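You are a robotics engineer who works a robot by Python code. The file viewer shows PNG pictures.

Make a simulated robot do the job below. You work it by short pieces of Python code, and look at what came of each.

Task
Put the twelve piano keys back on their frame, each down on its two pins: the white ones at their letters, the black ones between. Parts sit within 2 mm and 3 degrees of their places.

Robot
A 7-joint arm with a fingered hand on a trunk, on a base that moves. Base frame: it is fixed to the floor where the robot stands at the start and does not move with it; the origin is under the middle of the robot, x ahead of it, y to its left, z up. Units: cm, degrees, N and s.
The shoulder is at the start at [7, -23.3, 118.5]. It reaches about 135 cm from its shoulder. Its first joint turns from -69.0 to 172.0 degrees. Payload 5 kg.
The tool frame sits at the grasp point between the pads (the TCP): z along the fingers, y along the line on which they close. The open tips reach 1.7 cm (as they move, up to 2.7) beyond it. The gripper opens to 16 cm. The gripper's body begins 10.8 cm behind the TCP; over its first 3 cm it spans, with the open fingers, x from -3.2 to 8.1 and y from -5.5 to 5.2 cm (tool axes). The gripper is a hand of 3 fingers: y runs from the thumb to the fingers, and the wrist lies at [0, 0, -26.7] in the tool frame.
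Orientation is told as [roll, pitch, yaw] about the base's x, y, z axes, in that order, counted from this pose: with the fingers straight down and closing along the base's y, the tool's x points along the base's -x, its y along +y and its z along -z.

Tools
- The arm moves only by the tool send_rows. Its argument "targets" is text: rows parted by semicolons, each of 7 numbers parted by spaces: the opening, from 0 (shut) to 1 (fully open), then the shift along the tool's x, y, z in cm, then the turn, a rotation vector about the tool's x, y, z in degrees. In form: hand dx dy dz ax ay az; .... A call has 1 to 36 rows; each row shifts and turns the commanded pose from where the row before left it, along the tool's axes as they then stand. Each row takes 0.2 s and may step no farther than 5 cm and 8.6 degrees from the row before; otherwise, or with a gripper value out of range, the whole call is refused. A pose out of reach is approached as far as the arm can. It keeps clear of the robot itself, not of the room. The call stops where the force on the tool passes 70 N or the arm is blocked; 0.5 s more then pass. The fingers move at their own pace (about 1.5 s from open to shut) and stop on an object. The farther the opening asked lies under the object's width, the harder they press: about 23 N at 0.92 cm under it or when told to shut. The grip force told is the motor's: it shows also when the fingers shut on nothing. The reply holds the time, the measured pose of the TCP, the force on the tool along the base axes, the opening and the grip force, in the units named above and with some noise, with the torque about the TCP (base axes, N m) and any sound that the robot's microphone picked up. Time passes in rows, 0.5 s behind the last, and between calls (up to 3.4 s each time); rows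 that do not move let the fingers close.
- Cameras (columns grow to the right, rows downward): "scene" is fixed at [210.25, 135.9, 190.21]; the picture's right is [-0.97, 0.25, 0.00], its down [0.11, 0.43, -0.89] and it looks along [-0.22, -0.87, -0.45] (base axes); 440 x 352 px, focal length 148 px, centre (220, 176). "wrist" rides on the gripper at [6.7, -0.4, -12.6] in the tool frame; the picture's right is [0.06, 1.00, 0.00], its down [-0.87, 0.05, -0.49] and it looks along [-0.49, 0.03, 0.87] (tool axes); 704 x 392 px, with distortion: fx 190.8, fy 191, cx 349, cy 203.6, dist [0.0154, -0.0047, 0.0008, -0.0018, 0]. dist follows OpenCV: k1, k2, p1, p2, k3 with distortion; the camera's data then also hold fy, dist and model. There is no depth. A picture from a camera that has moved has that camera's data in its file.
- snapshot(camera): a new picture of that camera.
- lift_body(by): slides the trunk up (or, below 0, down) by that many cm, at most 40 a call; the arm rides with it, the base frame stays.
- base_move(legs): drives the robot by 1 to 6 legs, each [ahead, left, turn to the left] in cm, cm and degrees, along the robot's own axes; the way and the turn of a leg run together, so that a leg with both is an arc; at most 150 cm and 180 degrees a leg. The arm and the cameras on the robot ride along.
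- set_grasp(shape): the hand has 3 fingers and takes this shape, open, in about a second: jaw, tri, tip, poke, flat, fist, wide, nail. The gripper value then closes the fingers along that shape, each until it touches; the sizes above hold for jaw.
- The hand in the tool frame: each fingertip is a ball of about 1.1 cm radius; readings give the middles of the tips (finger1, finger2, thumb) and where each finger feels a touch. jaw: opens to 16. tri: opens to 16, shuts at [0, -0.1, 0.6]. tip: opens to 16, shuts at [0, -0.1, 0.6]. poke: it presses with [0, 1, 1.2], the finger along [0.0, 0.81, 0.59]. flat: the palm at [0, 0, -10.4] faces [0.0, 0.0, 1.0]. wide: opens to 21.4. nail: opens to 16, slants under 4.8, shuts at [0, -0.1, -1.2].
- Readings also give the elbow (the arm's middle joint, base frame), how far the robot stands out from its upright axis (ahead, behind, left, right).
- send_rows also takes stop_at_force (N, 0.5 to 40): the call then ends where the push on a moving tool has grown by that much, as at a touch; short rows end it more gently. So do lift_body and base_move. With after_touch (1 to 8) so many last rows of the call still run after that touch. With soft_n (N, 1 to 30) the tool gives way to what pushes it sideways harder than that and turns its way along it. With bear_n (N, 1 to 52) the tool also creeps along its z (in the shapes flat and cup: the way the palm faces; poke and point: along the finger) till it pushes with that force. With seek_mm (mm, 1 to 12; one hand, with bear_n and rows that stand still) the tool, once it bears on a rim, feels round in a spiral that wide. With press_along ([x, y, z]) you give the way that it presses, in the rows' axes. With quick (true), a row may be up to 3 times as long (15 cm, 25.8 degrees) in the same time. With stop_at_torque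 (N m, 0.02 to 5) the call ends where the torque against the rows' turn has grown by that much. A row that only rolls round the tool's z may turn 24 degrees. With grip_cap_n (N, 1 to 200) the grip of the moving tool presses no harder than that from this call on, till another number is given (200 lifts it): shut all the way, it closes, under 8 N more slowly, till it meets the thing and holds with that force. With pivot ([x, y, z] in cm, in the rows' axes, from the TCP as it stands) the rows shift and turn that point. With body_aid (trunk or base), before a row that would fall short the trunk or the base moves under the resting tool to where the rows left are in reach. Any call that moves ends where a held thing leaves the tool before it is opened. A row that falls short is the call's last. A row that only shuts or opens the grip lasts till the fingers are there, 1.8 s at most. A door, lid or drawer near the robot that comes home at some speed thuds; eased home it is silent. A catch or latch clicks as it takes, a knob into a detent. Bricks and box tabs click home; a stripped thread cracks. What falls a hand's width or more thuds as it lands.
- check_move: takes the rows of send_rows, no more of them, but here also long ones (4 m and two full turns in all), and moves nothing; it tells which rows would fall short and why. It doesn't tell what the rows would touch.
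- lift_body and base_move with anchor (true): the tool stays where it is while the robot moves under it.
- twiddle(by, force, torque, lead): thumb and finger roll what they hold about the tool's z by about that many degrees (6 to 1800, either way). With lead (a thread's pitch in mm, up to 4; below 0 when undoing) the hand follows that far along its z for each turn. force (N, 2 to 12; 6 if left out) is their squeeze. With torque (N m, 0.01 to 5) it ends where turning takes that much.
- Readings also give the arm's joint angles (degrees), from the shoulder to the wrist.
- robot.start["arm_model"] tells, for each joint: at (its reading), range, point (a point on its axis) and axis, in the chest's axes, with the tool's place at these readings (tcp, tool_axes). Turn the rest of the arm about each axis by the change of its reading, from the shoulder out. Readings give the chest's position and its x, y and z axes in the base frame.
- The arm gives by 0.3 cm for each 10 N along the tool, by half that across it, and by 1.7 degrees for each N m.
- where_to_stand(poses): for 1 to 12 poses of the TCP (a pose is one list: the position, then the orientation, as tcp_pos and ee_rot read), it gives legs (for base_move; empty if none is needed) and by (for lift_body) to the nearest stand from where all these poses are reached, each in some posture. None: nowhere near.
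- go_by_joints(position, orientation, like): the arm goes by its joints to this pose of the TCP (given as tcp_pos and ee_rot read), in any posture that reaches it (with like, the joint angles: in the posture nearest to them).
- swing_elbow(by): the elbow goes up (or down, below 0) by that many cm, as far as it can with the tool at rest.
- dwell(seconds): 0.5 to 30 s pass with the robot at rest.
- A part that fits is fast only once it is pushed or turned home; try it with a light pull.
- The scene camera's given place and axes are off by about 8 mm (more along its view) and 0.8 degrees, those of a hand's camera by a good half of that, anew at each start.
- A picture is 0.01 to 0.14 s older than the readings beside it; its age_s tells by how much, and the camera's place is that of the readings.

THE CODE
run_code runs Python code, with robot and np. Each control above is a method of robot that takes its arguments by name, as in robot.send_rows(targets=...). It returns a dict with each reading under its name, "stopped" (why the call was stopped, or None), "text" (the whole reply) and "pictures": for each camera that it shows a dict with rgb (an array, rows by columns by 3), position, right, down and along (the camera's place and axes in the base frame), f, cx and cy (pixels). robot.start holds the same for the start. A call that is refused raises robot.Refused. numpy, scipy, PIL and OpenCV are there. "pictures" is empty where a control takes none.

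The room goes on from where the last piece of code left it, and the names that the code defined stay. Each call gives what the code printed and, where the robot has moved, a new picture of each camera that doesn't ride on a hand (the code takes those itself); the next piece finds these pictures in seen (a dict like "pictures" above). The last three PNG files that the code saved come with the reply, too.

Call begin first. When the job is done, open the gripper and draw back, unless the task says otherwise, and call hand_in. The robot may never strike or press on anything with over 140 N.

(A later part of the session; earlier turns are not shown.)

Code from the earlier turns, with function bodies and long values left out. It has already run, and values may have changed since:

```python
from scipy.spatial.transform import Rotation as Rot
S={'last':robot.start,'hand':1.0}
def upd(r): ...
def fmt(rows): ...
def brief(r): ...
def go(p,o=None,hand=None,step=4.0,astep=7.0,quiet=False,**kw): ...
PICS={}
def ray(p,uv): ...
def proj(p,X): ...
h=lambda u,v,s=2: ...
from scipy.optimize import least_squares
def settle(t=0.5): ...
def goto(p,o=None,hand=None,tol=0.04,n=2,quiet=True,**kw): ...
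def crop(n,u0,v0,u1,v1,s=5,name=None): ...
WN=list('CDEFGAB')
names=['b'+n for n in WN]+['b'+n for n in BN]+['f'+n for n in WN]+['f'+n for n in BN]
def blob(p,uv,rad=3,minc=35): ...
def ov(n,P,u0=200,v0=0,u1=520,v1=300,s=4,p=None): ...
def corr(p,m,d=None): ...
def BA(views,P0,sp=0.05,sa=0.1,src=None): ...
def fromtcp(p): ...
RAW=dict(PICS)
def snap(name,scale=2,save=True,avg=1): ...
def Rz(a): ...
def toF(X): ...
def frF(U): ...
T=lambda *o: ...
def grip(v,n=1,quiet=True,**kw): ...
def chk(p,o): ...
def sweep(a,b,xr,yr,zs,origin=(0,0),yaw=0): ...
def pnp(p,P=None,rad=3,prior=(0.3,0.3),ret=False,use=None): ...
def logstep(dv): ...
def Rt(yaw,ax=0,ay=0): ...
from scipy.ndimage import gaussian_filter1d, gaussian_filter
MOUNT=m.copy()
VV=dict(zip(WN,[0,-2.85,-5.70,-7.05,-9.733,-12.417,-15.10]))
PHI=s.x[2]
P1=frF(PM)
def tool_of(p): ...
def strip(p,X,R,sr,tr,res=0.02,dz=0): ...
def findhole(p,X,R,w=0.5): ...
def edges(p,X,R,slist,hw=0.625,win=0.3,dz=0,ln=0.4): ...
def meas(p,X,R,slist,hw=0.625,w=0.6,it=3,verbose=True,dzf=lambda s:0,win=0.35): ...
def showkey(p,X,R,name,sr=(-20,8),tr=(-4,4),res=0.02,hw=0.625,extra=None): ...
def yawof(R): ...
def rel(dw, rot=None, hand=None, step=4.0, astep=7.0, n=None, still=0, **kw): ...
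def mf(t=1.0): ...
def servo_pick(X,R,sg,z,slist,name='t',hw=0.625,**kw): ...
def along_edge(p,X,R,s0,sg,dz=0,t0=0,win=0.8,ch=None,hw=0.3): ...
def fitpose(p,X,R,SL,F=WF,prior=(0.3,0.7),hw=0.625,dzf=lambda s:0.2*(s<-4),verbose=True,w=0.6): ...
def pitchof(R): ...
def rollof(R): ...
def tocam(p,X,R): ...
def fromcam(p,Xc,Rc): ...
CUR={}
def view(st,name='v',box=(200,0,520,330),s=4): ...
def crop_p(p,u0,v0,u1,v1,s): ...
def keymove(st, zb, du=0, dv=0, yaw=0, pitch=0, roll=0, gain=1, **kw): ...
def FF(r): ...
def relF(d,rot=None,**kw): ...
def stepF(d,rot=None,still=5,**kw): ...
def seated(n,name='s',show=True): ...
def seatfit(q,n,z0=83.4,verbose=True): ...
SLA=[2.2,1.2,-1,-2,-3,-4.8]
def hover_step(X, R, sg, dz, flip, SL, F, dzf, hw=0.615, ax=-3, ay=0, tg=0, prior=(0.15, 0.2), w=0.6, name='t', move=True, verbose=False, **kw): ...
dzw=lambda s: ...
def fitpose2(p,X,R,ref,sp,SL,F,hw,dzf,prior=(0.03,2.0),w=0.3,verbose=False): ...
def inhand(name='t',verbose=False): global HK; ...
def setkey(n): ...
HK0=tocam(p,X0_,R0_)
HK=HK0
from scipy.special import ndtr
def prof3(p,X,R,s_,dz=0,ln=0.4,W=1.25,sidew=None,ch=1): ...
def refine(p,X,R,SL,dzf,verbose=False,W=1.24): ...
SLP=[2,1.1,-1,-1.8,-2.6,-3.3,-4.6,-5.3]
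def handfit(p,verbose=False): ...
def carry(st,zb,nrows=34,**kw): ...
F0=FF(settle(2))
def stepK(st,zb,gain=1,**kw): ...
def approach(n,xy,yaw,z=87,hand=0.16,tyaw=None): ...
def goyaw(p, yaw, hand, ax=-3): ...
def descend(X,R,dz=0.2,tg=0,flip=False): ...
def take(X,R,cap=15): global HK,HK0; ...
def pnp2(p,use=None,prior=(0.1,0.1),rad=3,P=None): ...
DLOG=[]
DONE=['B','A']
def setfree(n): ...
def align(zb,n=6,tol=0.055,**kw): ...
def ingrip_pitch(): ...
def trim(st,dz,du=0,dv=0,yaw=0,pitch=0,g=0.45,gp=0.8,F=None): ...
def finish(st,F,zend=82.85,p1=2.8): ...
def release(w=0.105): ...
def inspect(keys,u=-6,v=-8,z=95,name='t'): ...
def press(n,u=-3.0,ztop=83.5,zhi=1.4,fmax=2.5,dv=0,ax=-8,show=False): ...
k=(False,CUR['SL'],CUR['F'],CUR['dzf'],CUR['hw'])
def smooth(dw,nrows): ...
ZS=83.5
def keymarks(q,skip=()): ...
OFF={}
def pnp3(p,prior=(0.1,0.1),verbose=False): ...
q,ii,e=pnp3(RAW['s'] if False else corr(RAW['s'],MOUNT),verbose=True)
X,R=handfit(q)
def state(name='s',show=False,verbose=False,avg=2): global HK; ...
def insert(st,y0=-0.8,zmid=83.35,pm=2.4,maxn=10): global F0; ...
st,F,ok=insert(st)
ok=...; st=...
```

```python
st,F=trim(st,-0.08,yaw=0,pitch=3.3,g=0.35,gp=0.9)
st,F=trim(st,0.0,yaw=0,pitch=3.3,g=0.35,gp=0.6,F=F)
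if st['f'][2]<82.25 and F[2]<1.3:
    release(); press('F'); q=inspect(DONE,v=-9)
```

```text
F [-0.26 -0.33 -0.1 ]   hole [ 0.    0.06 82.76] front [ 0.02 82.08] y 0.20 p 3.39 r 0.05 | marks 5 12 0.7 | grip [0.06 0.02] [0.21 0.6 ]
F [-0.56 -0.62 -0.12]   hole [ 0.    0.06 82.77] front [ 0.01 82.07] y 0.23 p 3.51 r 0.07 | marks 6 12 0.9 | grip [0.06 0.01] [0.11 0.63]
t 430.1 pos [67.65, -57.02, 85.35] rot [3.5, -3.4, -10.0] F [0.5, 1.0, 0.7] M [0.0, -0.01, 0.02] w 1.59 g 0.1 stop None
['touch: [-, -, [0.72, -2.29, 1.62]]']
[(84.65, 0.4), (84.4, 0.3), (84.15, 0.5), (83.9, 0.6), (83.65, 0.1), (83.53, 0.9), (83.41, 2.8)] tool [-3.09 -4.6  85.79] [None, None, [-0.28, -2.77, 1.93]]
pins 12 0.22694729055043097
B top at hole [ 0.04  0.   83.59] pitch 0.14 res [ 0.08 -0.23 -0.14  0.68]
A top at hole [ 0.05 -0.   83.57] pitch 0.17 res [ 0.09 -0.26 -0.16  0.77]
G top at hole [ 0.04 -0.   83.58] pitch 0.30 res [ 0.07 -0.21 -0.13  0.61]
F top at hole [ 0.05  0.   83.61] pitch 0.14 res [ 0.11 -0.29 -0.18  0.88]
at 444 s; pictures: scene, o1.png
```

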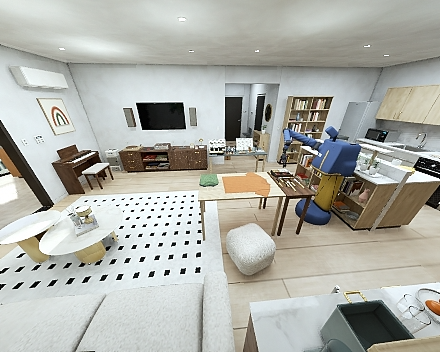

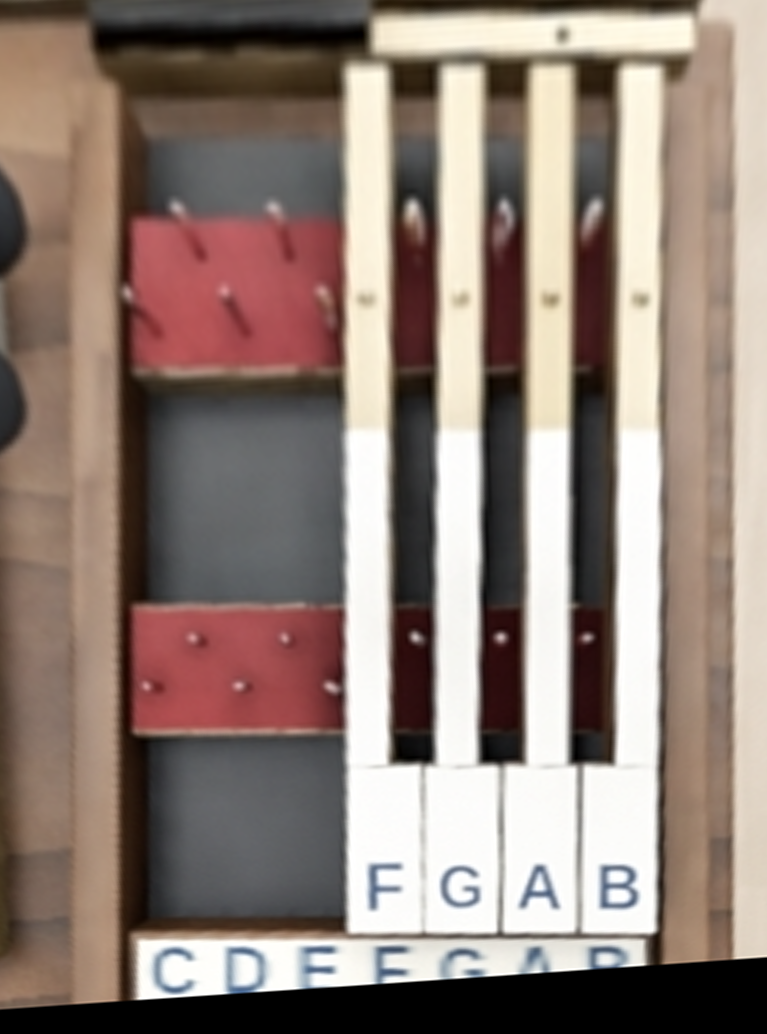

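```python
p=PICS['g0']; t,Rc=tool_of(p)
def toolpt(p,uv,x):
    t,Rc=tool_of(p); o=Rc.T@(p['position']-t); d_=Rc.T@ray(p,uv)[0]; return o+d_*(x-o[0])/d_[0]
print('f1 dip',toolpt(p,h(840,362),2.6),'outer',toolpt(p,h(875,365),2.6),'pip',toolpt(p,h(958,422),2.7),toolpt(p,h(1012,440),2.7))
print('th dip',toolpt(p,h(598,394),1.25),toolpt(p,h(562,398),1.25),'pip',toolpt(p,h(462,445),1.5))
X,R=approach('E',(50.9,-39.3),174.5); setfree('E')
print(toF(X),toF(X+5.25*R[:,0])); snap('g0');
```

```text
f1 dip [ 2.6   4.28 -1.19] outer [ 2.6   5.4  -1.28] pip [ 2.7   5.88 -4.93] [ 2.7   6.69 -5.61]
th dip [ 1.25 -3.48 -1.77] [ 1.25 -4.5  -2.16] pip [ 1.5  -5.87 -5.2 ]
[ 51.06 -39.39  80.05] 173.33511585976333
[-14.22   7.85  80.05] [-19.47   7.6   80.05]
at 452 s; pictures: scene, k.png, g0.png
```

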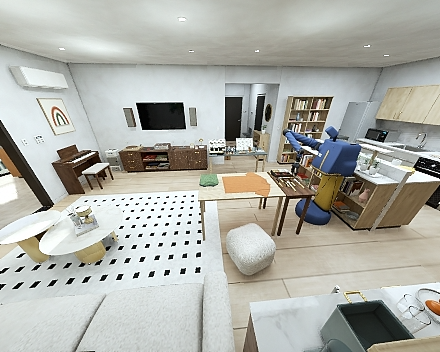

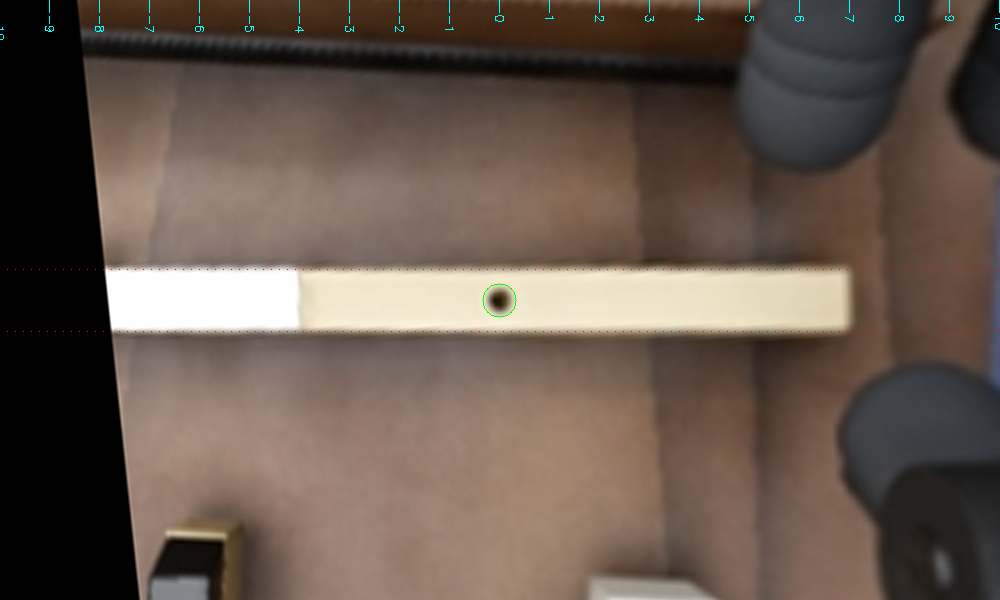

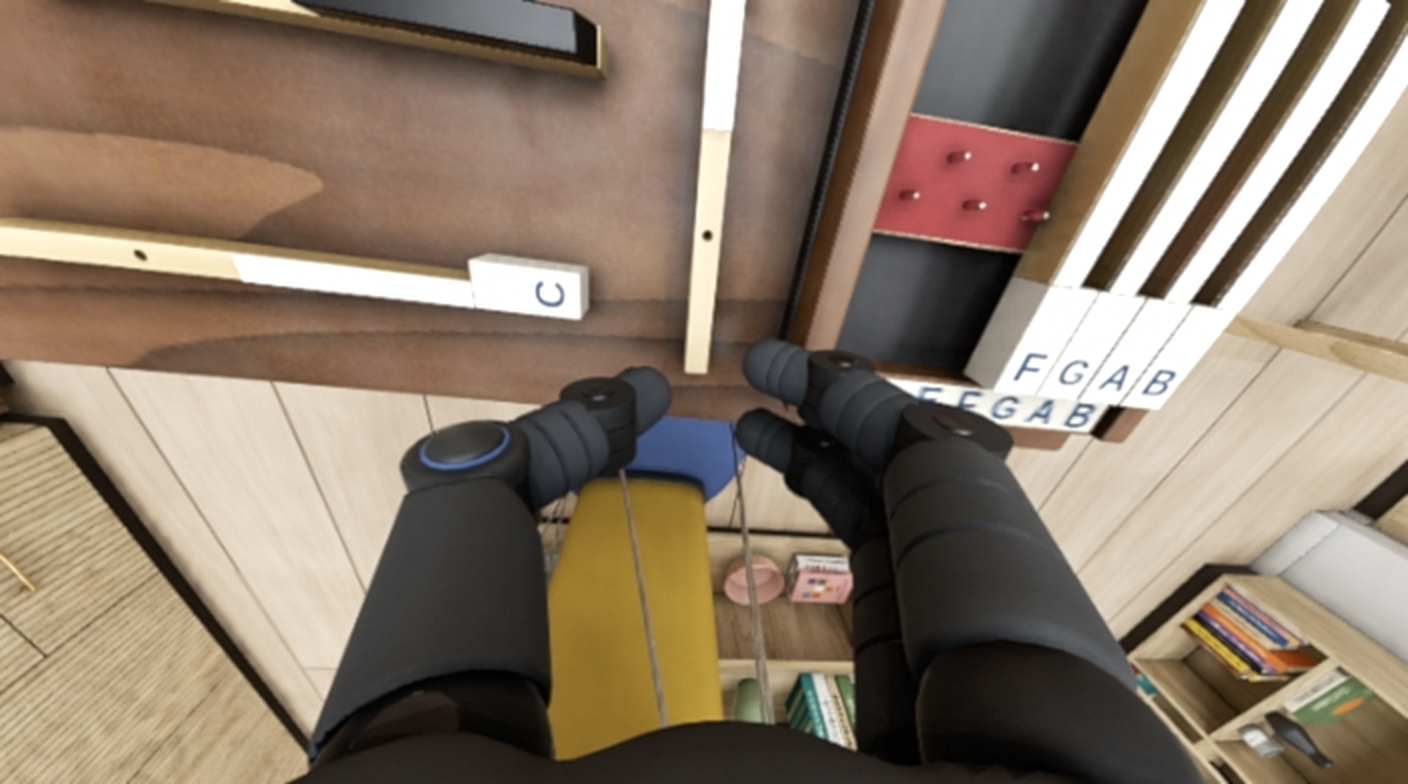

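```python
grip(0.12,2)
k=(False,CUR['SL'],CUR['F'],CUR['dzf'],CUR['hw'])
X,R=hover_step(X,R,5.25,3.3,*k,tg=-0.08,step=1.5,w=0.4)
X,R=hover_step(X,R,5.25,2.3,*k,tg=-0.08,w=0.4)
X,R=hover_step(X,R,5.25,1.5,*k,tg=-0.08,step=0.3,stop_at_force=3,w=0.4); print(S['last'].get('touch'),S['last'].get('mean force'))
X,R=hover_step(X,R,5.25,0.8,*k,tg=-0.08,step=0.3,stop_at_force=3,w=0.4); print(S['last'].get('touch'),S['last'].get('mean force'))
X,R=hover_step(X,R,5.25,0.17,*k,tg=-0.08,step=0.3,stop_at_force=3,w=0.4); print(S['last'].get('touch'),S['last'].get('mean force'))
X,R=hover_step(X,R,5.25,0.17,*k,tg=-0.08,move=False,w=0.4); snap('g0');
```

```text
key [ 51.06 -39.39  80.05] yaw 173.32 pitch -0.00 move(key axes) [-0.18  0.02 -3.44] turn [-0.07  0.02 -1.46]
key [ 51.1  -39.57  80.1 ] yaw 173.20 pitch 0.02 move(key axes) [-0.01  0.09 -1.  ] turn [ 0.    0.02 -0.14]
key [ 50.91 -39.45  80.04] yaw 173.32 pitch -0.04 move(key axes) [-0.06 -0.12 -0.93] turn [-0.13  0.04 -0.09]
None [-0.33, 0.15, 0.24]
key [ 51.04 -39.57  79.96] yaw 173.30 pitch -0.04 move(key axes) [ 0.06  0.08 -0.69] turn [-0.12  0.02  0.39]
STOP stopped in row 4: the force on the tool changed by as much as was asked; the commanded pose now lies on the row's line, as far along as the tool got
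[None, [-1.63, 4.89, -0.95], None] None
key [ 51.08 -39.59  80.01] yaw 173.25 pitch -0.04 move(key axes) [-0.01  0.03 -0.9 ] turn [ 0.33 -0.21 -0.1 ]
STOP stopped in row 2: the force on the tool changed by as much as was asked; the commanded pose now lies on the row's line, as far along as the tool got
[None, [-1.57, 4.96, -0.85], None] None
key [ 51.13 -39.51  79.84] yaw 173.27 pitch -0.09 move(key axes) [ 0.01  0.12 -0.88] turn [ 0.44 -0.26 -0.  ]
at 459 s; pictures: scene, g0.png
```

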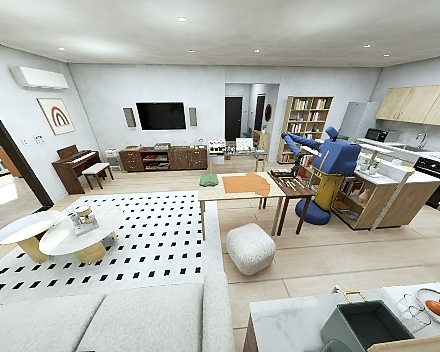

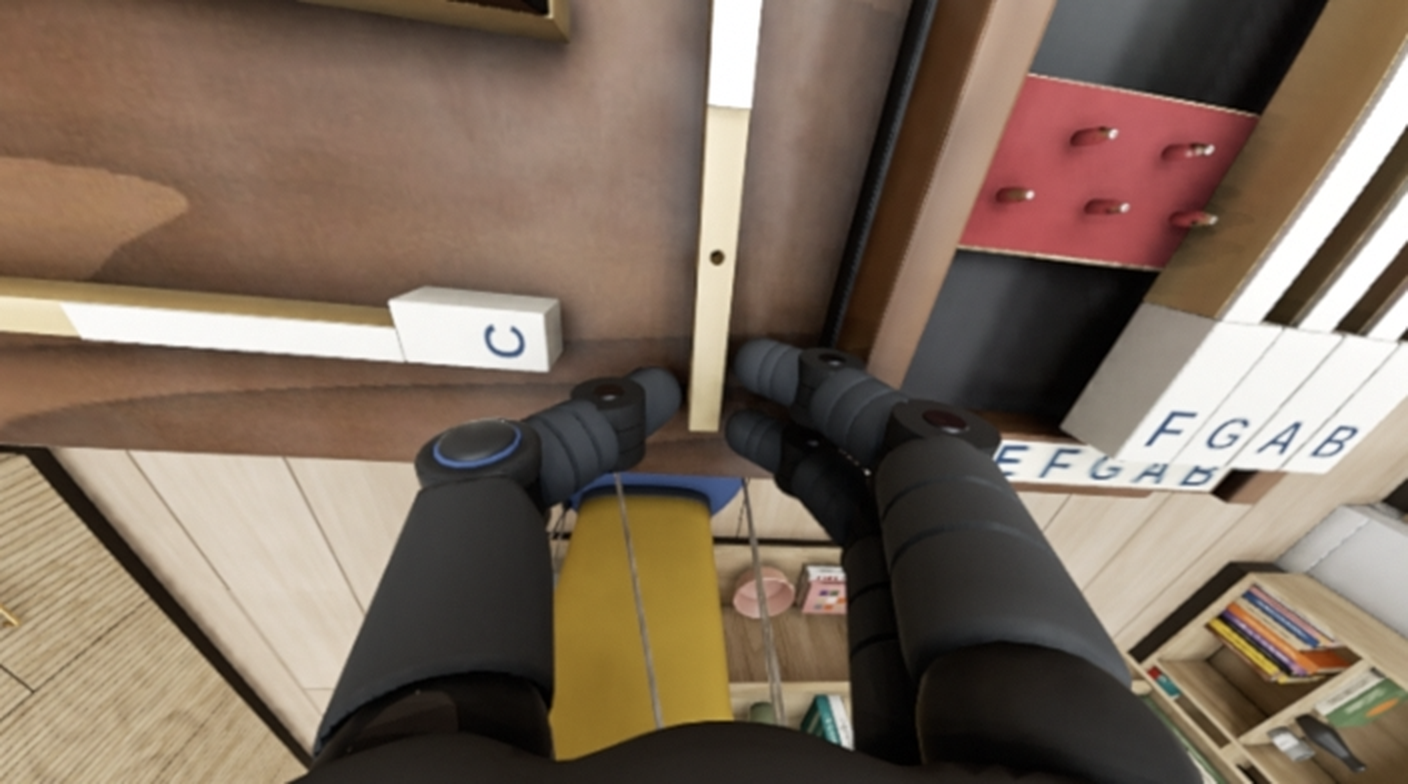

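```python
r=rel(R@[0,-0.3,-0.05],step=0.1,still=2); print(r.get('touch'),r['contact_force'])
r=rel(R@[0,-0.3,-0.5],step=0.1,still=3,stop_at_force=4); print(r.get('touch'),r['contact_force'],r['stopped'])
r=rel(R@[0,-0.5,-0.2],step=0.1,still=3,stop_at_force=4); print(r.get('touch'),r['contact_force'],r['stopped'])
p=snap('t',save=False); X,R=meas(p,X-0.4*R[:,1],R,SLA,0.62,dzf=dzw,w=0.7); print(X,yawof(R),toF(X+5.25*R[:,0]))
X,R=hover_step(X,R,5.25,0.17,*k,tg=-0.08,move=False,w=0.4); snap('g0');
```

```text
[None, [-1.6, 5.17, -0.88], None] [1.7, 2.6, -0.5]
None [0.2, -0.3, 0.0] None
None [-0.1, -0.7, 0.0] None
hole dia 0.46 contrast 190, line off -0.002, widths [1.25 1.25 1.24 1.24 1.25 1.26] res [ 0. -0.  0. -0. -0.  0.]
[ 51.06 -39.02  79.84] 170.6295418222706 [-19.53   8.21  79.83]
key [ 51.09 -39.    80.  ] yaw 170.63 pitch -0.01 move(key axes) [-0.03  0.33 -0.1 ] turn [ 0.25 -0.23 -2.75]
at 464 s; pictures: scene, g0.png
```

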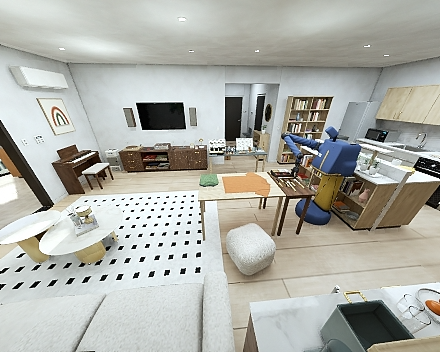

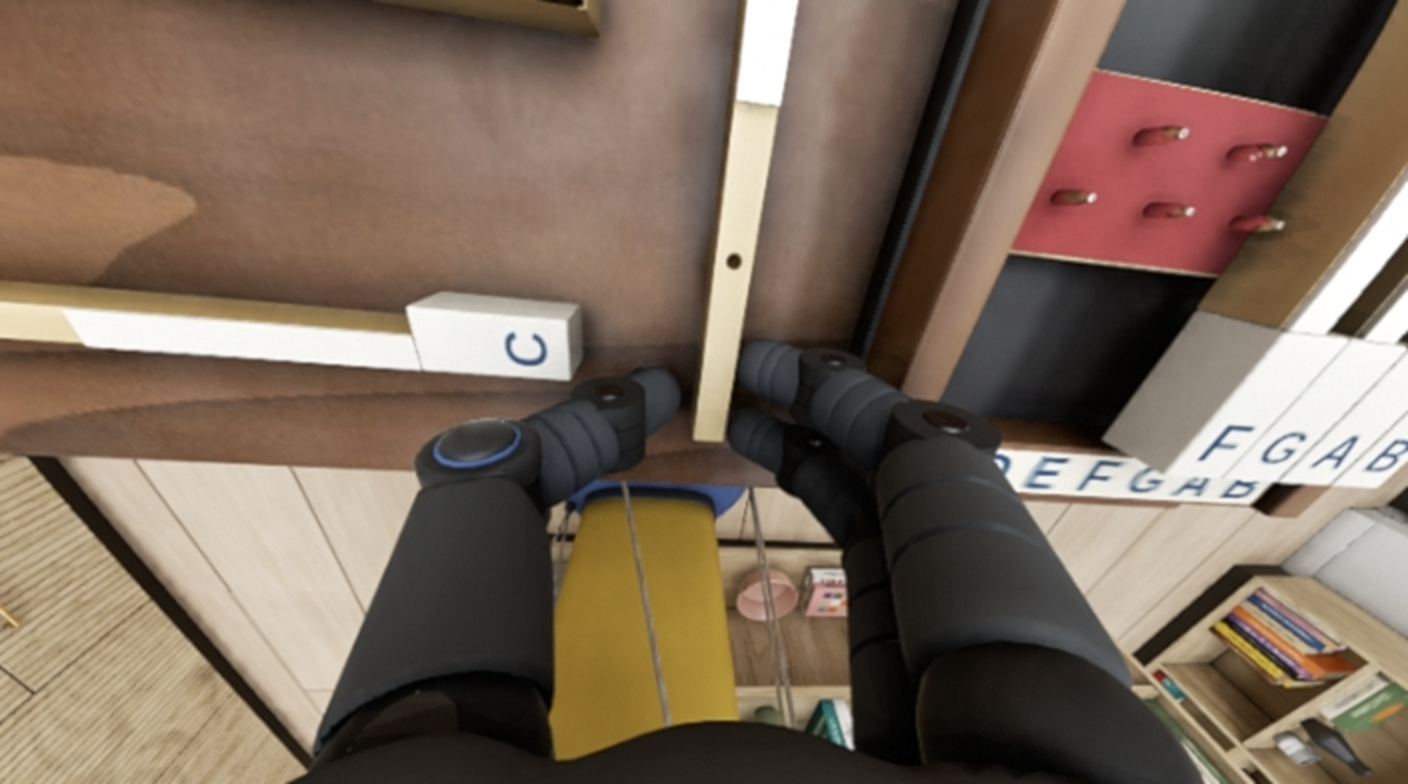

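```python
X,R=hover_step(X,R,5.25,0.2,*k,tg=-0.1,step=0.15,astep=1,w=0.4)
X,R=hover_step(X,R,5.25,0.2,*k,tg=-0.1,move=False,w=0.4); print(S['last'].get('touch'))
st=take(X,R,cap=20)
r=smooth([0,0,8],12); st=inhand()
assert abs(pitchof(st['R']))<3
def glide(dw,dyaw,nrows=30):
    u=np.linspace(0,1,nrows+1); w=0.5*(1-np.cos(np.pi*u))*0.7+0.3*u; rows=[]; Ra=S['R']
    for a,b in zip(w[:-1],w[1:]):
        Rc=Rz(dyaw*a)@Ra; rows.append([S['hand'],*(Rc.T@np.array(dw,float)*(b-a)),*(Rc.T@[0,0,dyaw*(b-a)])])
    rows+=[[S['hand'],0,0,0,0,0,0]]*2
    t=robot.check_move(targets=fmt(rows))['text']
    if 'every row is in reach' not in t: print(t); raise Exception('reach')
    r=upd(robot.send_rows(targets=fmt(rows))); S['R']=Rz(dyaw)@Ra; brief(r); return r
glide([12,5,0],-90); st=inhand()
assert abs(pitchof(st['R']))<3
carry(st,86.8); settle(0.5); st=state()
r=keymove(st,85.2,yaw=-0.8,pitch=1,step=0.3)
st=align(84.5,yaw=-0.8,pitch=1,dv=0.02); view(st)
```

```text
key [ 51.09 -39.    80.  ] yaw 170.62 pitch 0.00 move(key axes) [-0.03  0.31 -0.08] turn [ 0.25 -0.23 -2.76]
key [ 51.07 -38.91  79.94] yaw 170.66 pitch -0.00 move(key axes) [0.06 0.02 0.04] turn [ 0.28  0.03 -0.04]
None
t 467.1 hole in tool [5.19 0.16 0.13] yaw 180.15 pitch -0.54 w 0.66 [[1.43, 0.61, 0.55], [-1.48, 0.72, 0.65], [0.0, -0.58, 0.54]]
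refine [-0.  0. -0.  0.  0.  0.  0.  0.] a 0.000 dyaw -0.03 droll -0.44 [0.47 0.47 0.55 0.58 0.62 0.54 0.21 0.32]
t 468.8 hole in tool [5.19 0.16 0.19] yaw 180.24 pitch 0.09 w 0.66 [[1.44, 0.68, 0.6], [-1.51, 0.72, 0.56], [0.05, -0.57, 0.56]]
t 468.8 pos [46.38, -38.04, 81.75] rot [3.2, 0.1, 170.6] F [-0.4, 0.1, -0.4] M [-0.01, 0.02, -0.02] w 0.66 g 20.1 stop None
t 471.7 hole in tool [5.19 0.16 0.16] yaw 180.30 pitch -0.26 w 0.66 [[1.5, 0.53, 0.55], [-1.46, 0.72, 0.59], [-0.07, -0.61, 0.57]]
t 478.2 pos [58.02, -33.13, 89.76] rot [3.2, 0.2, 80.8] F [-0.7, 0.3, -0.8] M [0.06, -0.03, 0.0] w 0.75 g 20.0 stop None
t 478.2 hole in tool [5.19 0.13 0.18] yaw 180.14 pitch -0.09 w 0.75 [[1.48, 0.58, 0.57], [-1.5, 0.71, 0.54], [0.03, -0.67, 0.47]]
t 485.5 pos [67.79, -55.95, 88.85] rot [2.5, 0.4, -9.8] F [0.6, -0.2, -0.4] M [-0.05, -0.07, 0.01] w 0.76 g 20.0 stop None
hole [-0.15 -0.17 86.58] front [-0.16 86.54] y -0.04 p 0.18 r -1.63 | marks 3 15 0.8 | grip [ 0.02 -0.04] [-0.39  0.17]
hole [ 0.07 -0.01 85.26] front [ 0.21 85.08] y -1.13 p 0.91 r 0.76 | marks 2 15 0.7 | grip [ 0.04 -0.04] [-0.45  0.21]
hole [-0.05  0.   84.63] front [ 0.13 84.43] y -0.64 p 0.97 r 0.41 | marks 5 14 0.8 | grip [ 0.04 -0.06] [-0.62  0.16]
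at 489 s; pictures: scene, v.png
```

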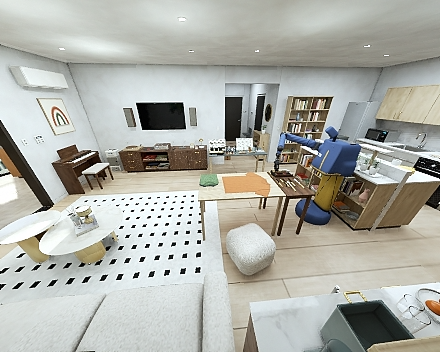

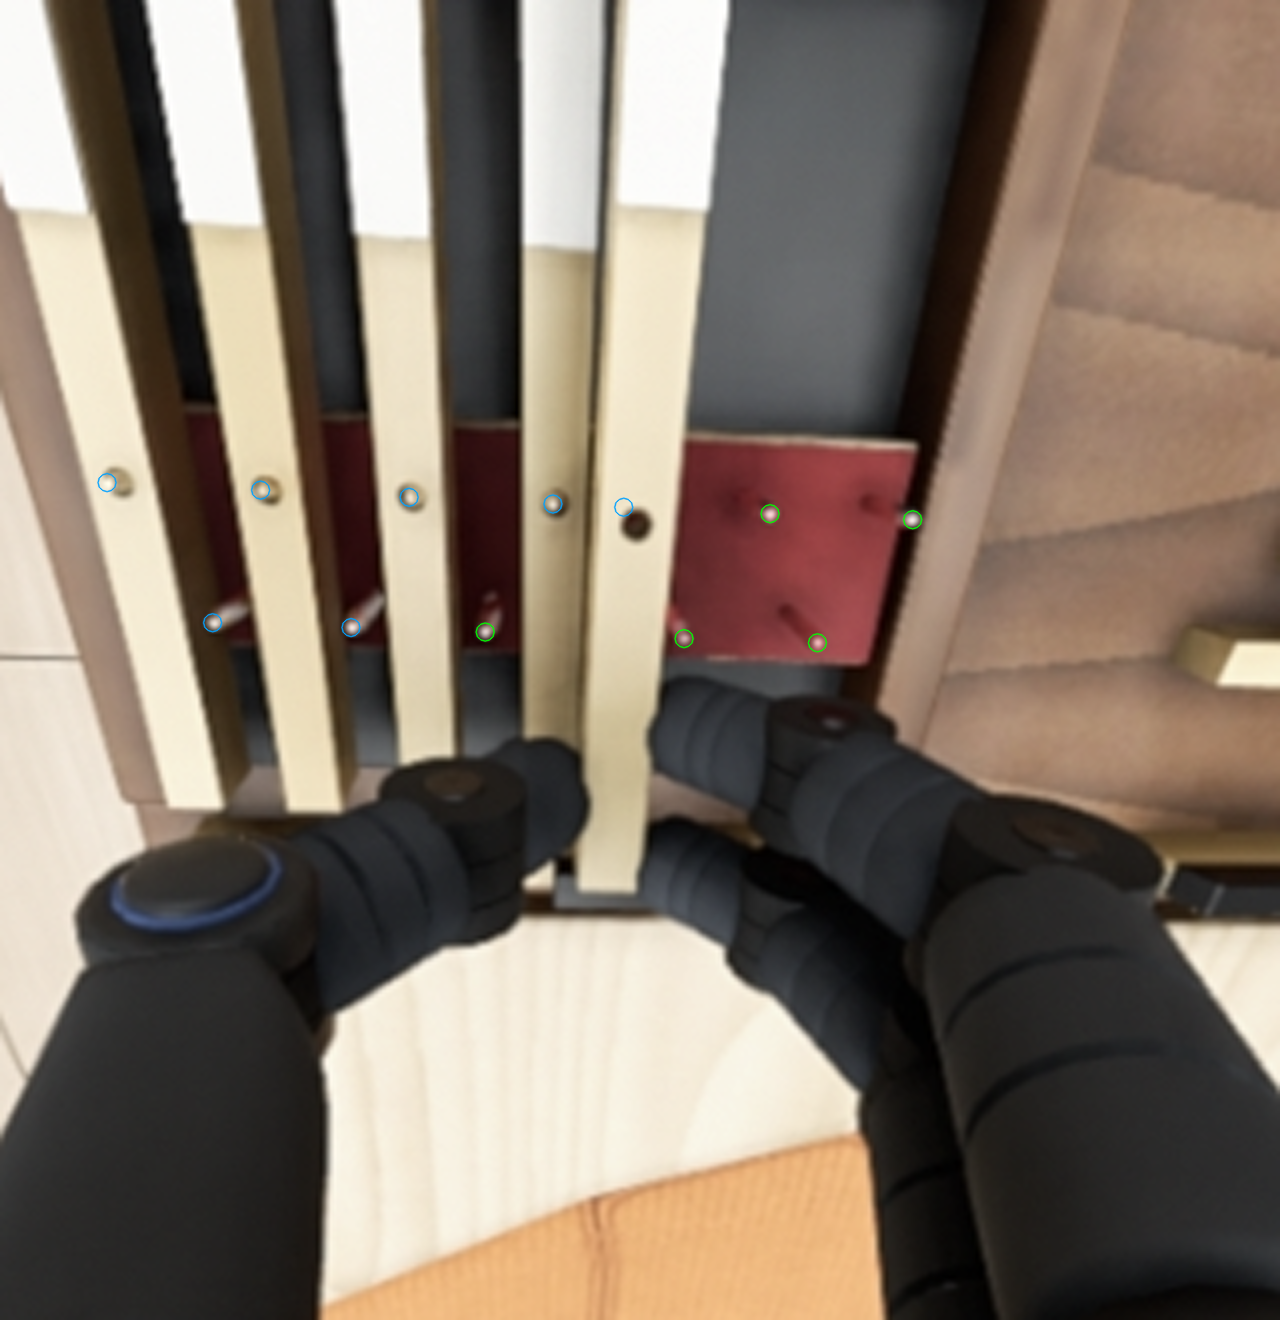

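```python
def prof1(p,X,R,s_,dz=0,ln=0.3,W=1.24):
    im,ss,ts=strip(p,X,R,(s_-ln,s_+ln),(-1.0,1.0),dz=dz); g=im.astype(float)[...,1].mean(0)
    c=(p['position']-X)@R; sg=np.sign(c[1]); t=ts*sg; ok=t<-0.2; t=t[ok]; g=g[ok]
    def f(x):
        a=ndtr((t-(x[0]-W/2))/x[1]); A=np.c_[1-a,a,(1-a)*(t+0.6)]; return (A@np.linalg.lstsq(A,g,rcond=None)[0]-g)/4
    s=least_squares(f,[0,0.04],bounds=([-.3,0.015],[.3,0.2])); return sg*s.x[0],np.sqrt(np.mean(s.fun**2))
def handfit1(p,verbose=False):
    X,R=fromcam(p,*HK); Rref=fromcam(p,*CUR['HKroll'])[1]; X0,R00=fromcam(p,*HK0); sp=CUR['sg']
    for it in range(3):
        s0,t0,dia,cc=findhole(p,X,R,0.25); X=X+s0*R[:,0]+t0*R[:,1]
        ss=np.array(CUR.get('SLP',SLP)); o=np.array([prof1(p,X,R,s_,CUR['dzf'](s_)) for s_ in ss])
        a,b=least_squares(lambda x:(x[0]+x[1]*ss-o[:,0])/0.008,[0,0],loss='soft_l1').x; R=R@Rz(np.degrees(b))
        c=(p['position']-X)@R; ob=[(0,0,0.,0.5)]
        for s0,sg,dz,ch in CUR['FH']:
            e=along_edge(p,X,R,s0,sg,dz,ch=ch,win=0.5)
            if e is not None: ob.append((s0,dz,e,1.))
        h0=(X+sp*R[:,0]-X0-sp*R00[:,0])@R[:,2]; a0=np.degrees(np.arcsin(R[:,0]@R00[:,2]))
        def f(x):
            a=np.radians(x[2]);o=[]
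            for s0,dz,e,sd in ob:
                ps=x[0]+s0*np.cos(a)-dz*np.sin(a);pz=x[1]+s0*np.sin(a)+dz*np.cos(a)
                o.append((np.arctan2(ps-c[0],c[2]-pz)-np.arctan2(e-c[0],c[2]-dz))*191/0.1/sd)
            return np.r_[o,(x[1]+sp*a+h0)/0.03,(x[2]+a0)/2]
        x=least_squares(f,[0,0,0]).x
        X=X+x[0]*R[:,0]+x[1]*R[:,2]+c[1]*x[1]/c[2]*R[:,1]; R=R@Rot.from_euler('y',-x[2],degrees=True).as_matrix()
    y=np.cross(Rref[:,2],R[:,0]); y/=np.linalg.norm(y); R=np.c_[R[:,0],y,np.cross(R[:,0],y)]
    if verbose: print(o.T,a)
    return X,R
handfit2=handfit
def handfit(p,verbose=False): return handfit1(p,verbose) if CUR.get('HKroll') is not None else handfit2(p,verbose)
print(np.degrees(Rot.from_matrix(HK0[1].T@HK[1]).as_rotvec()))
CUR['HKroll']=(HK0[0],HK0[1]@Rot.from_euler('x',-0.6,degrees=True).as_matrix())
st=state(verbose=True)
st=align(84.5,yaw=-0.7,pitch=1,dv=0.02)
st,F,ok=insert(st,y0=-0.7,pm=2.7)
if ok: st,ok=finish(st,F,zend=82.9,p1=3.4)
view(st); print(ok)
```

```text
[ 0.51 -0.62  0.16]
[[ 0.01  0.01  0.   -0.    0.    0.    0.01  0.01]
 [ 0.61  0.39  0.4   0.43  0.44  0.5   0.3   0.32]] 0.004530795950607989
hole [-0.05 -0.05 84.64] front [ 0.07 84.46] y -0.56 p 0.88 r -0.70 | marks 5 14 0.8 | grip [ 0.03 -0.05] [-0.53  0.22]
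hole [-0.05 -0.05 84.64] front [ 0.06 84.47] y -0.52 p 0.84 r -0.70 | marks 5 14 0.8 | grip [ 0.03 -0.05] [-0.5   0.26]
hole [ 0.05 -0.   84.48] front [ 0.11 84.27] y -0.54 p 1.07 r -0.14 | marks 6 14 0.8 | grip [ 0.03 -0.05] [-0.54  0.27]
F [ 0.04 -0.07 -0.14]   hole [ 0.02 -0.07 84.25] front [ 0.05 84.02] y -0.59 p 1.13 r -0.21 | marks 3 14 0.8 | grip [ 0.04 -0.07] [-0.71  0.2 ]
F [ 0.17 -0.   -0.14]   hole [-0.03 -0.03 83.98] front [ 0.11 83.72] y -0.66 p 1.29 r -0.10 | marks 6 14 1.1 | grip [ 0.04 -0.08] [-0.87  0.19]
F [-0.2  -0.02 -0.04]   hole [-0.08  0.02 83.85] front [ 0.12 83.65] y -0.47 p 1.00 r -0.15 | marks 5 14 0.9 | grip [ 0.04 -0.04] [-0.41  0.32]
F [-0.1  -0.25  0.02]   hole [-0.06  0.06 83.65] front [ 0.15 83.51] y -0.41 p 0.71 r -0.16 | marks 4 14 0.6 | grip [ 0.04 -0.02] [-0.24  0.37]
F [0.15 0.22 0.02]   hole [-0.01  0.02 83.48] front [ 0.2  83.11] y -0.86 p 1.86 r -0.10 | marks 5 14 0.9 | grip [ 0.03 -0.03] [-0.32  0.4 ]
F [-0.45  0.02 -0.07]   hole [ 0.03 -0.04 83.41] front [ 0.13 82.99] y -0.86 p 2.13 r -0.10 | marks 5 14 1.0 | grip [ 0.03 -0.01] [-0.08  0.43]
F [-0.17 -0.08 -0.06]   hole [-0.02 -0.05 83.28] front [ 0.03 82.63] y -0.40 p 3.23 r -0.12 | marks 5 14 1.0 | grip [ 0.03 -0.05] [-0.48  0.36]
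F [-0.24  0.08  1.88]   hole [ 0.04  0.02 83.03] front [ 0.02 82.29] y -0.01 p 3.67 r -0.05 | marks 5 13 0.8 | grip [ 0.03 -0.06] [-0.69  0.39]
HALT
False
at 504 s; pictures: scene, v.png
```

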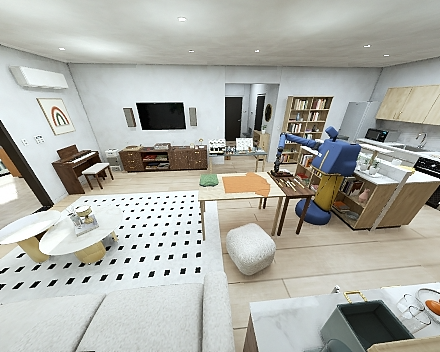

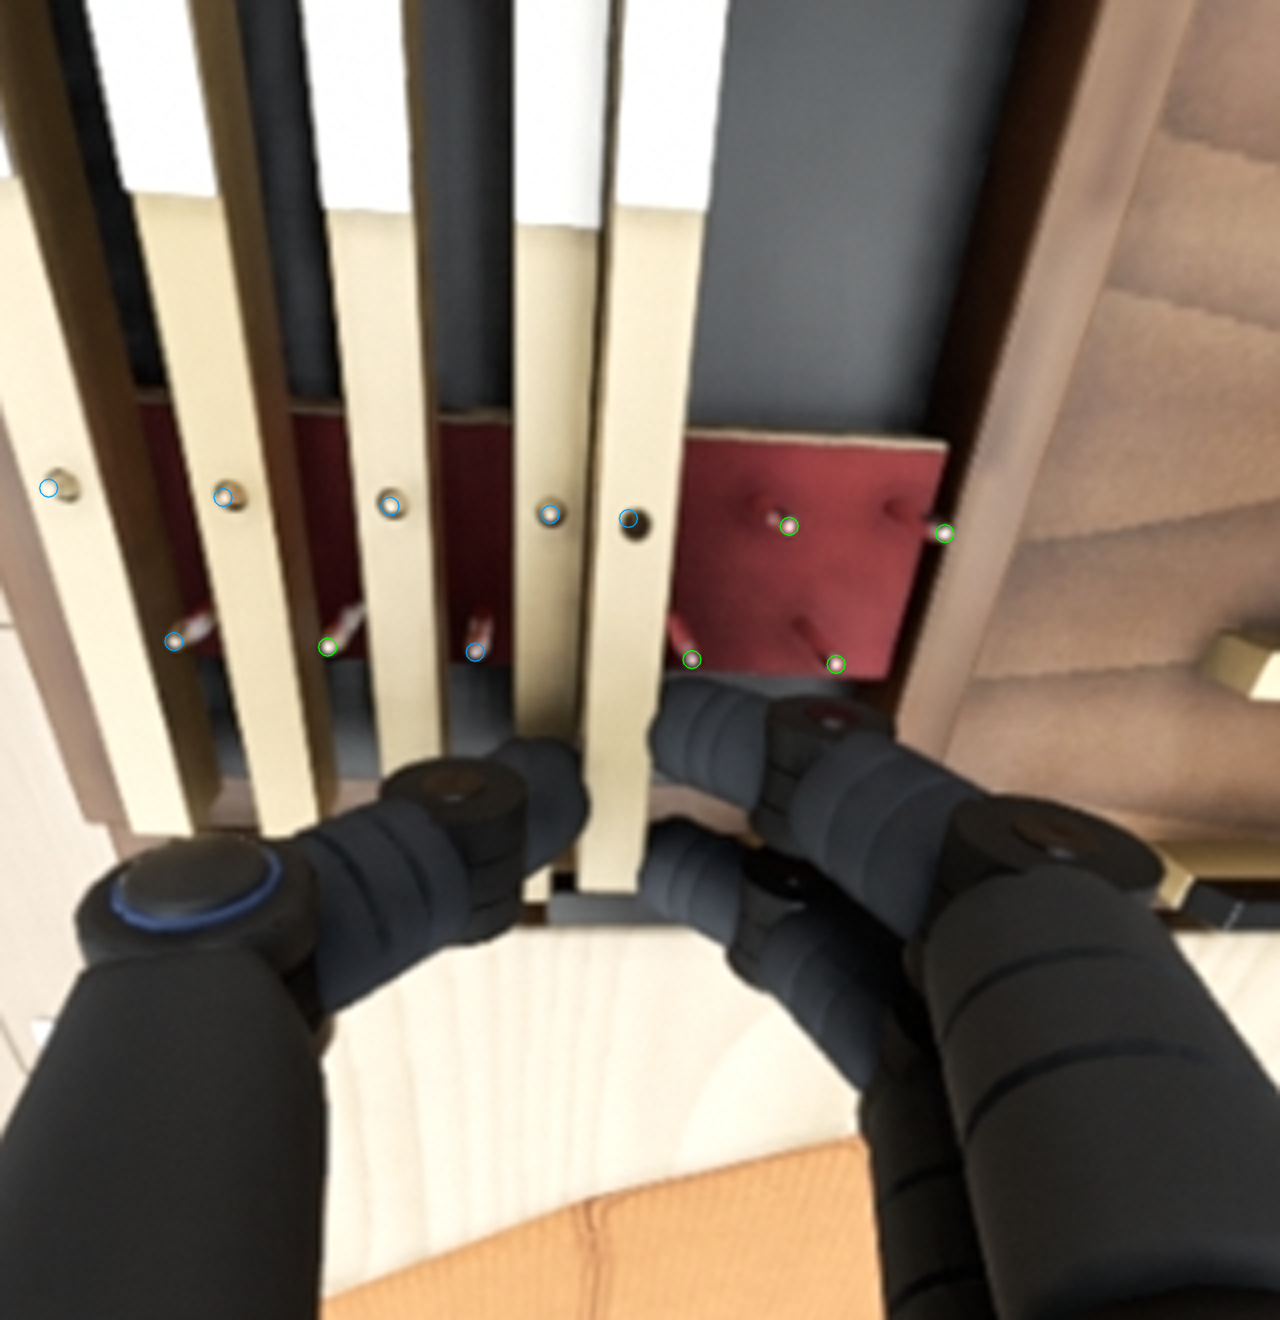

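```python
print(S['last'].get('touch'),S['last']['moment'])
st,F=stepF([-0.02,0.06,0.0]); print(S['last'].get('touch'))
st,F=stepF([0,0.0,-0.08]); print(S['last'].get('touch'))
```

```text
[[1.51, 0.58, 0.6], [-1.58, 0.68, 0.63], [0.16, -0.69, 0.62]] [-0.04, -0.02, 0.01]
F [0.06 0.2  2.15] M [-0.05 -0.02 -0.01] 
hole [ 0.03  0.02 83.02] front [ 0.01 82.29] y 0.02 p 3.67 r -0.06 | marks 5 13 0.9 | grip [ 0.03 -0.06] [-0.68  0.41]
[[1.49, 0.63, 0.58], [-1.49, 0.73, 0.68], [0.06, -0.68, 0.71]]
F [ 0.39 -0.41  2.49] M [-0.07 -0.01  0.03] 
hole [-0.02  0.04 82.99] front [ 0.01 82.29] y 0.14 p 3.46 r -0.10 | marks 3 14 0.7 | grip [ 0.03 -0.05] [-0.53  0.51]
[[1.59, 0.62, 0.58], [-1.51, 0.74, 0.67], [0.05, -0.72, 0.53]]
at 507 s; pictures: scene
```

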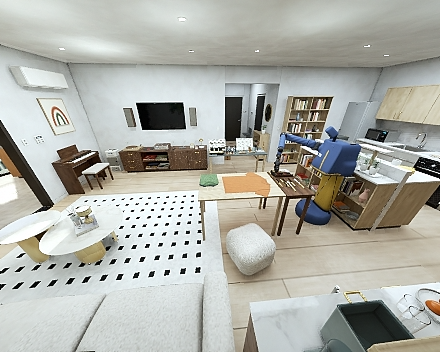

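```python
st,F=stepF([0,-0.02,0.06])
release(); CUR['HKroll']=None
q=inspect(DONE,v=-8)
```

```text
F [-1.64 -0.17  1.33] M [-0.02 -0.01 -0.01] 
hole [ 0.03  0.04 83.02] front [ 0.01 82.35] y 0.17 p 3.32 r -0.05 | marks 6 13 0.8 | grip [ 0.03 -0.04] [-0.4   0.55]
t 509.5 pos [67.87, -55.77, 85.43] rot [3.8, -2.8, -9.8] F [0.0, -0.5, 0.3] M [0.01, -0.04, 0.02] w 1.58 g 0.1 stop None
[]
pins 7 0.23585186470384736
B top at hole [ 0.04 -0.   83.61] pitch 0.23 res [ 0.09 -0.24 -0.15  0.72]
A top at hole [ 0.05  0.   83.56] pitch 0.11 res [ 0.11 -0.3  -0.19  0.9 ]
G top at hole [ 0.05 -0.   83.57] pitch 0.09 res [ 0.1  -0.27 -0.17  0.8 ]
F top at hole [ 0.06 -0.   83.6 ] pitch 0.10 res [ 0.11 -0.31 -0.2   0.93]
E top at hole [ 0.12  0.   83.22] pitch -5.69 res [ 0.2  -0.45 -0.58  2.05]
at 513 s; pictures: scene, o1.png
```

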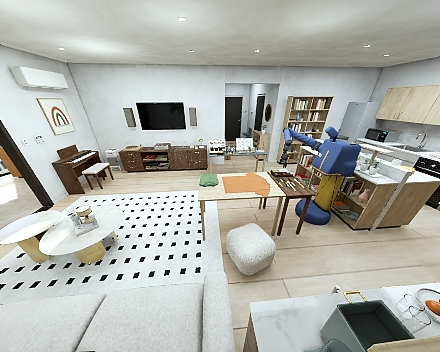

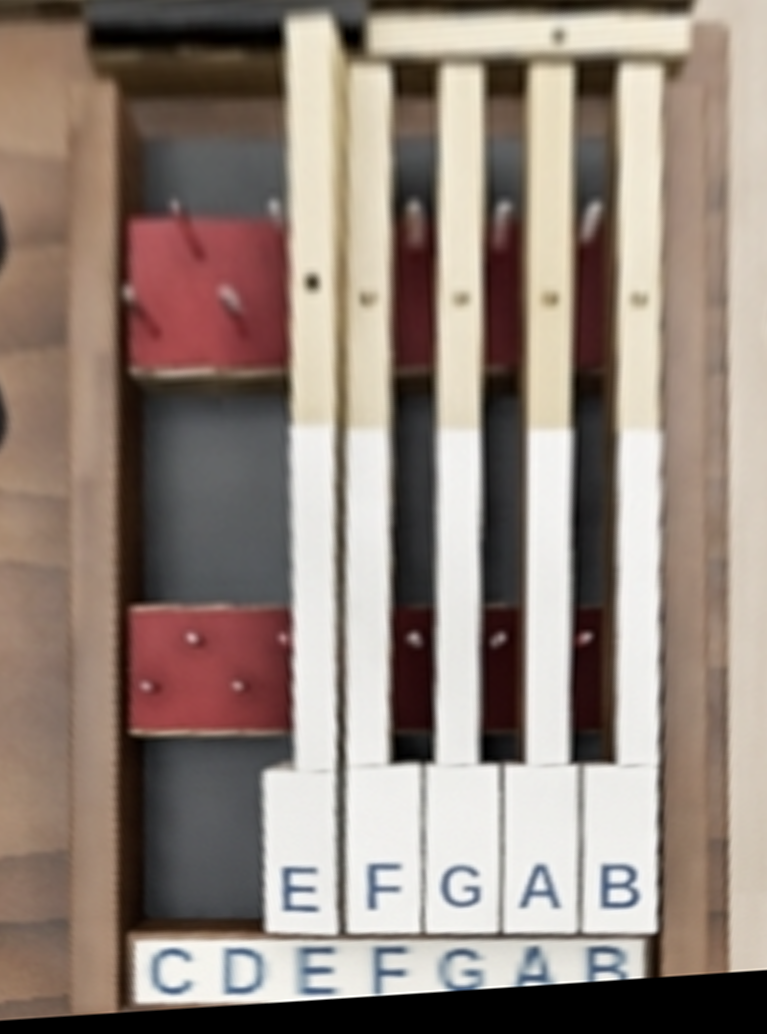

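```python
press('E',zhi=1.6,dv=0.1); q=inspect(DONE,v=-8)
```

```text
[(84.85, 0.4), (84.6, 6.2)] tool [-3.12 -3.14 86.75] [None, None, [-0.67, -2.74, 1.79]]
pins 7 0.06703218599969805
B top at hole [ 0.04 -0.   83.46] pitch -0.13 res [ 0.08 -0.22 -0.15  0.68]
A top at hole [ 0.08  0.   83.48] pitch -0.51 res [ 0.17 -0.44 -0.31  1.39]
G top at hole [ 0.07  0.   83.49] pitch -0.28 res [ 0.14 -0.36 -0.25  1.12]
F top at hole [ 0.06  0.   83.46] pitch -0.30 res [ 0.11 -0.3  -0.2   0.92]
E top at hole [ 0.13  0.   83.07] pitch -6.88 res [ 0.18 -0.4  -0.61  2.1 ]
at 521 s; pictures: scene, o1.png
```

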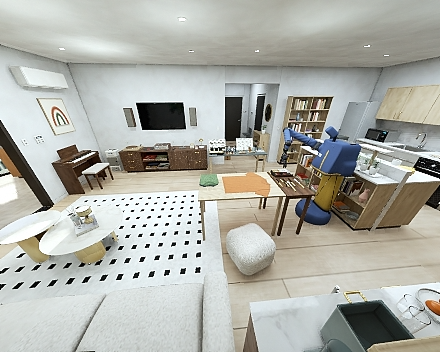

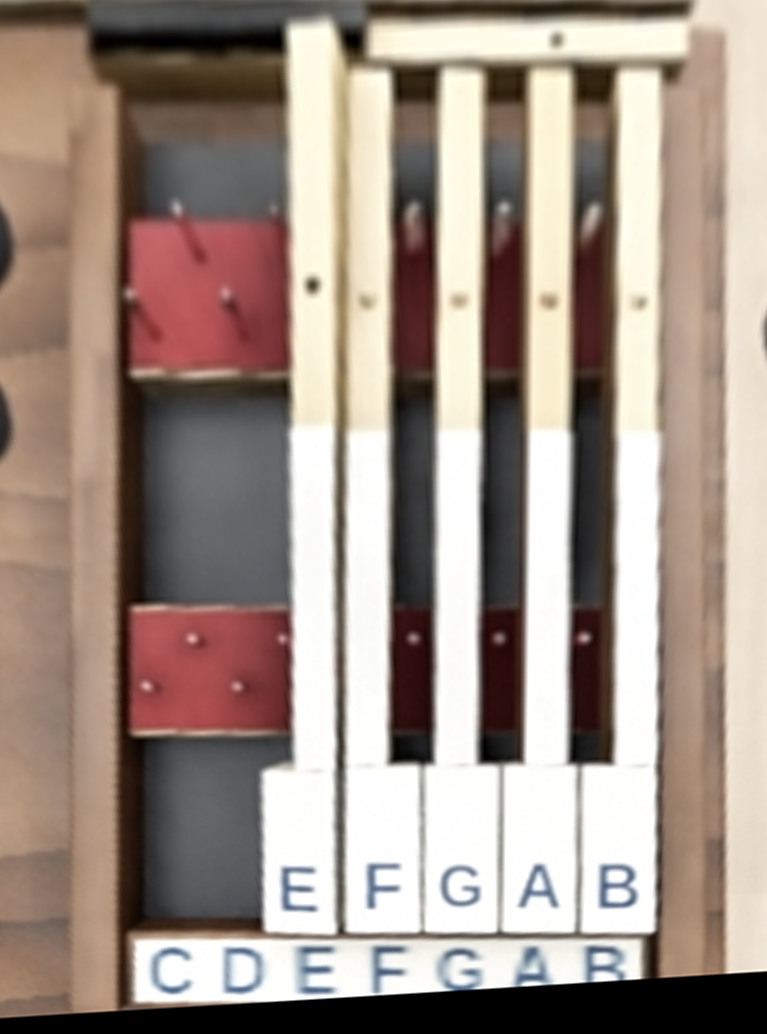

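```python
def press(n,u=1.6,ztop=83.5,zhi=2.0,fmax=2.5,dv=0,show=False,quietlog=False):
    S['R']=None; ax=-14; oy=2.3; oz=2.5
    go(frF([u,VV[n]+oy+dv,ztop+oz+zhi+1.2]),Rt(PHI,ax),hand=0.16,quiet=True); settle(0.5)
    p=snap('t',save=False); q,ii,e=pnp3(p); t,Rc=tool_of(q); S['R']=Rc
    r=rel(frF([u,VV[n]+oy+dv,ztop+oz+zhi])-t,still=5,step=0.5); f0=FF(r); z=ztop+zhi; log=[]
    while z>ztop-0.5:
        dz=0.15 if z>ztop+0.3 else 0.1
        r=rel([0,0,-dz],still=3); z-=dz; F=FF(r)-f0; log.append((round(z,2),round(float(F[2]),1)))
        if F[2]>fmax: break
    p=snap('t',save=False); q,ii,e=pnp3(p); PICS['t']=q; print(log,'tool',toF(tool_of(q)[0]),r.get('touch'))
    if show: view(dict(p=q,ii=ii))
    r=rel([0,0,2.5],step=1)
press('E',show=True); q=inspect(DONE,v=-8)
```

```text
[(85.35, -0.1), (85.2, -0.1), (85.05, 0.3), (84.9, 0.2), (84.75, 1.1), (84.6, 2.4), (84.45, 0.3), (84.3, 0.1), (84.15, 0.5), (84.0, 0.2), (83.85, 0.3), (83.7, 0.1), (83.6, 0.1), (83.5, 0.0), (83.4, 1.4), (83.3, 2.6)] tool [ 1.74 -3.46 85.96] [None, None, [-0.02, -2.69, 1.87]]
pins 8 0.2102004989942338
B top at hole [ 0.03 -0.   83.59] pitch 0.50 res [ 0.05 -0.15 -0.09  0.44]
A top at hole [ 0.04  0.   83.55] pitch 0.23 res [ 0.09 -0.25 -0.15  0.73]
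G top at hole [ 0.05 -0.   83.53] pitch 0.09 res [ 0.09 -0.26 -0.16  0.76]
F top at hole [ 0.05  0.   83.57] pitch 0.10 res [ 0.1  -0.26 -0.16  0.78]
E top at hole [-0.06 -0.   83.79] pitch -0.11 res [-0.13  0.35  0.22 -1.05]
at 542 s; pictures: scene, v.png, o1.png
```

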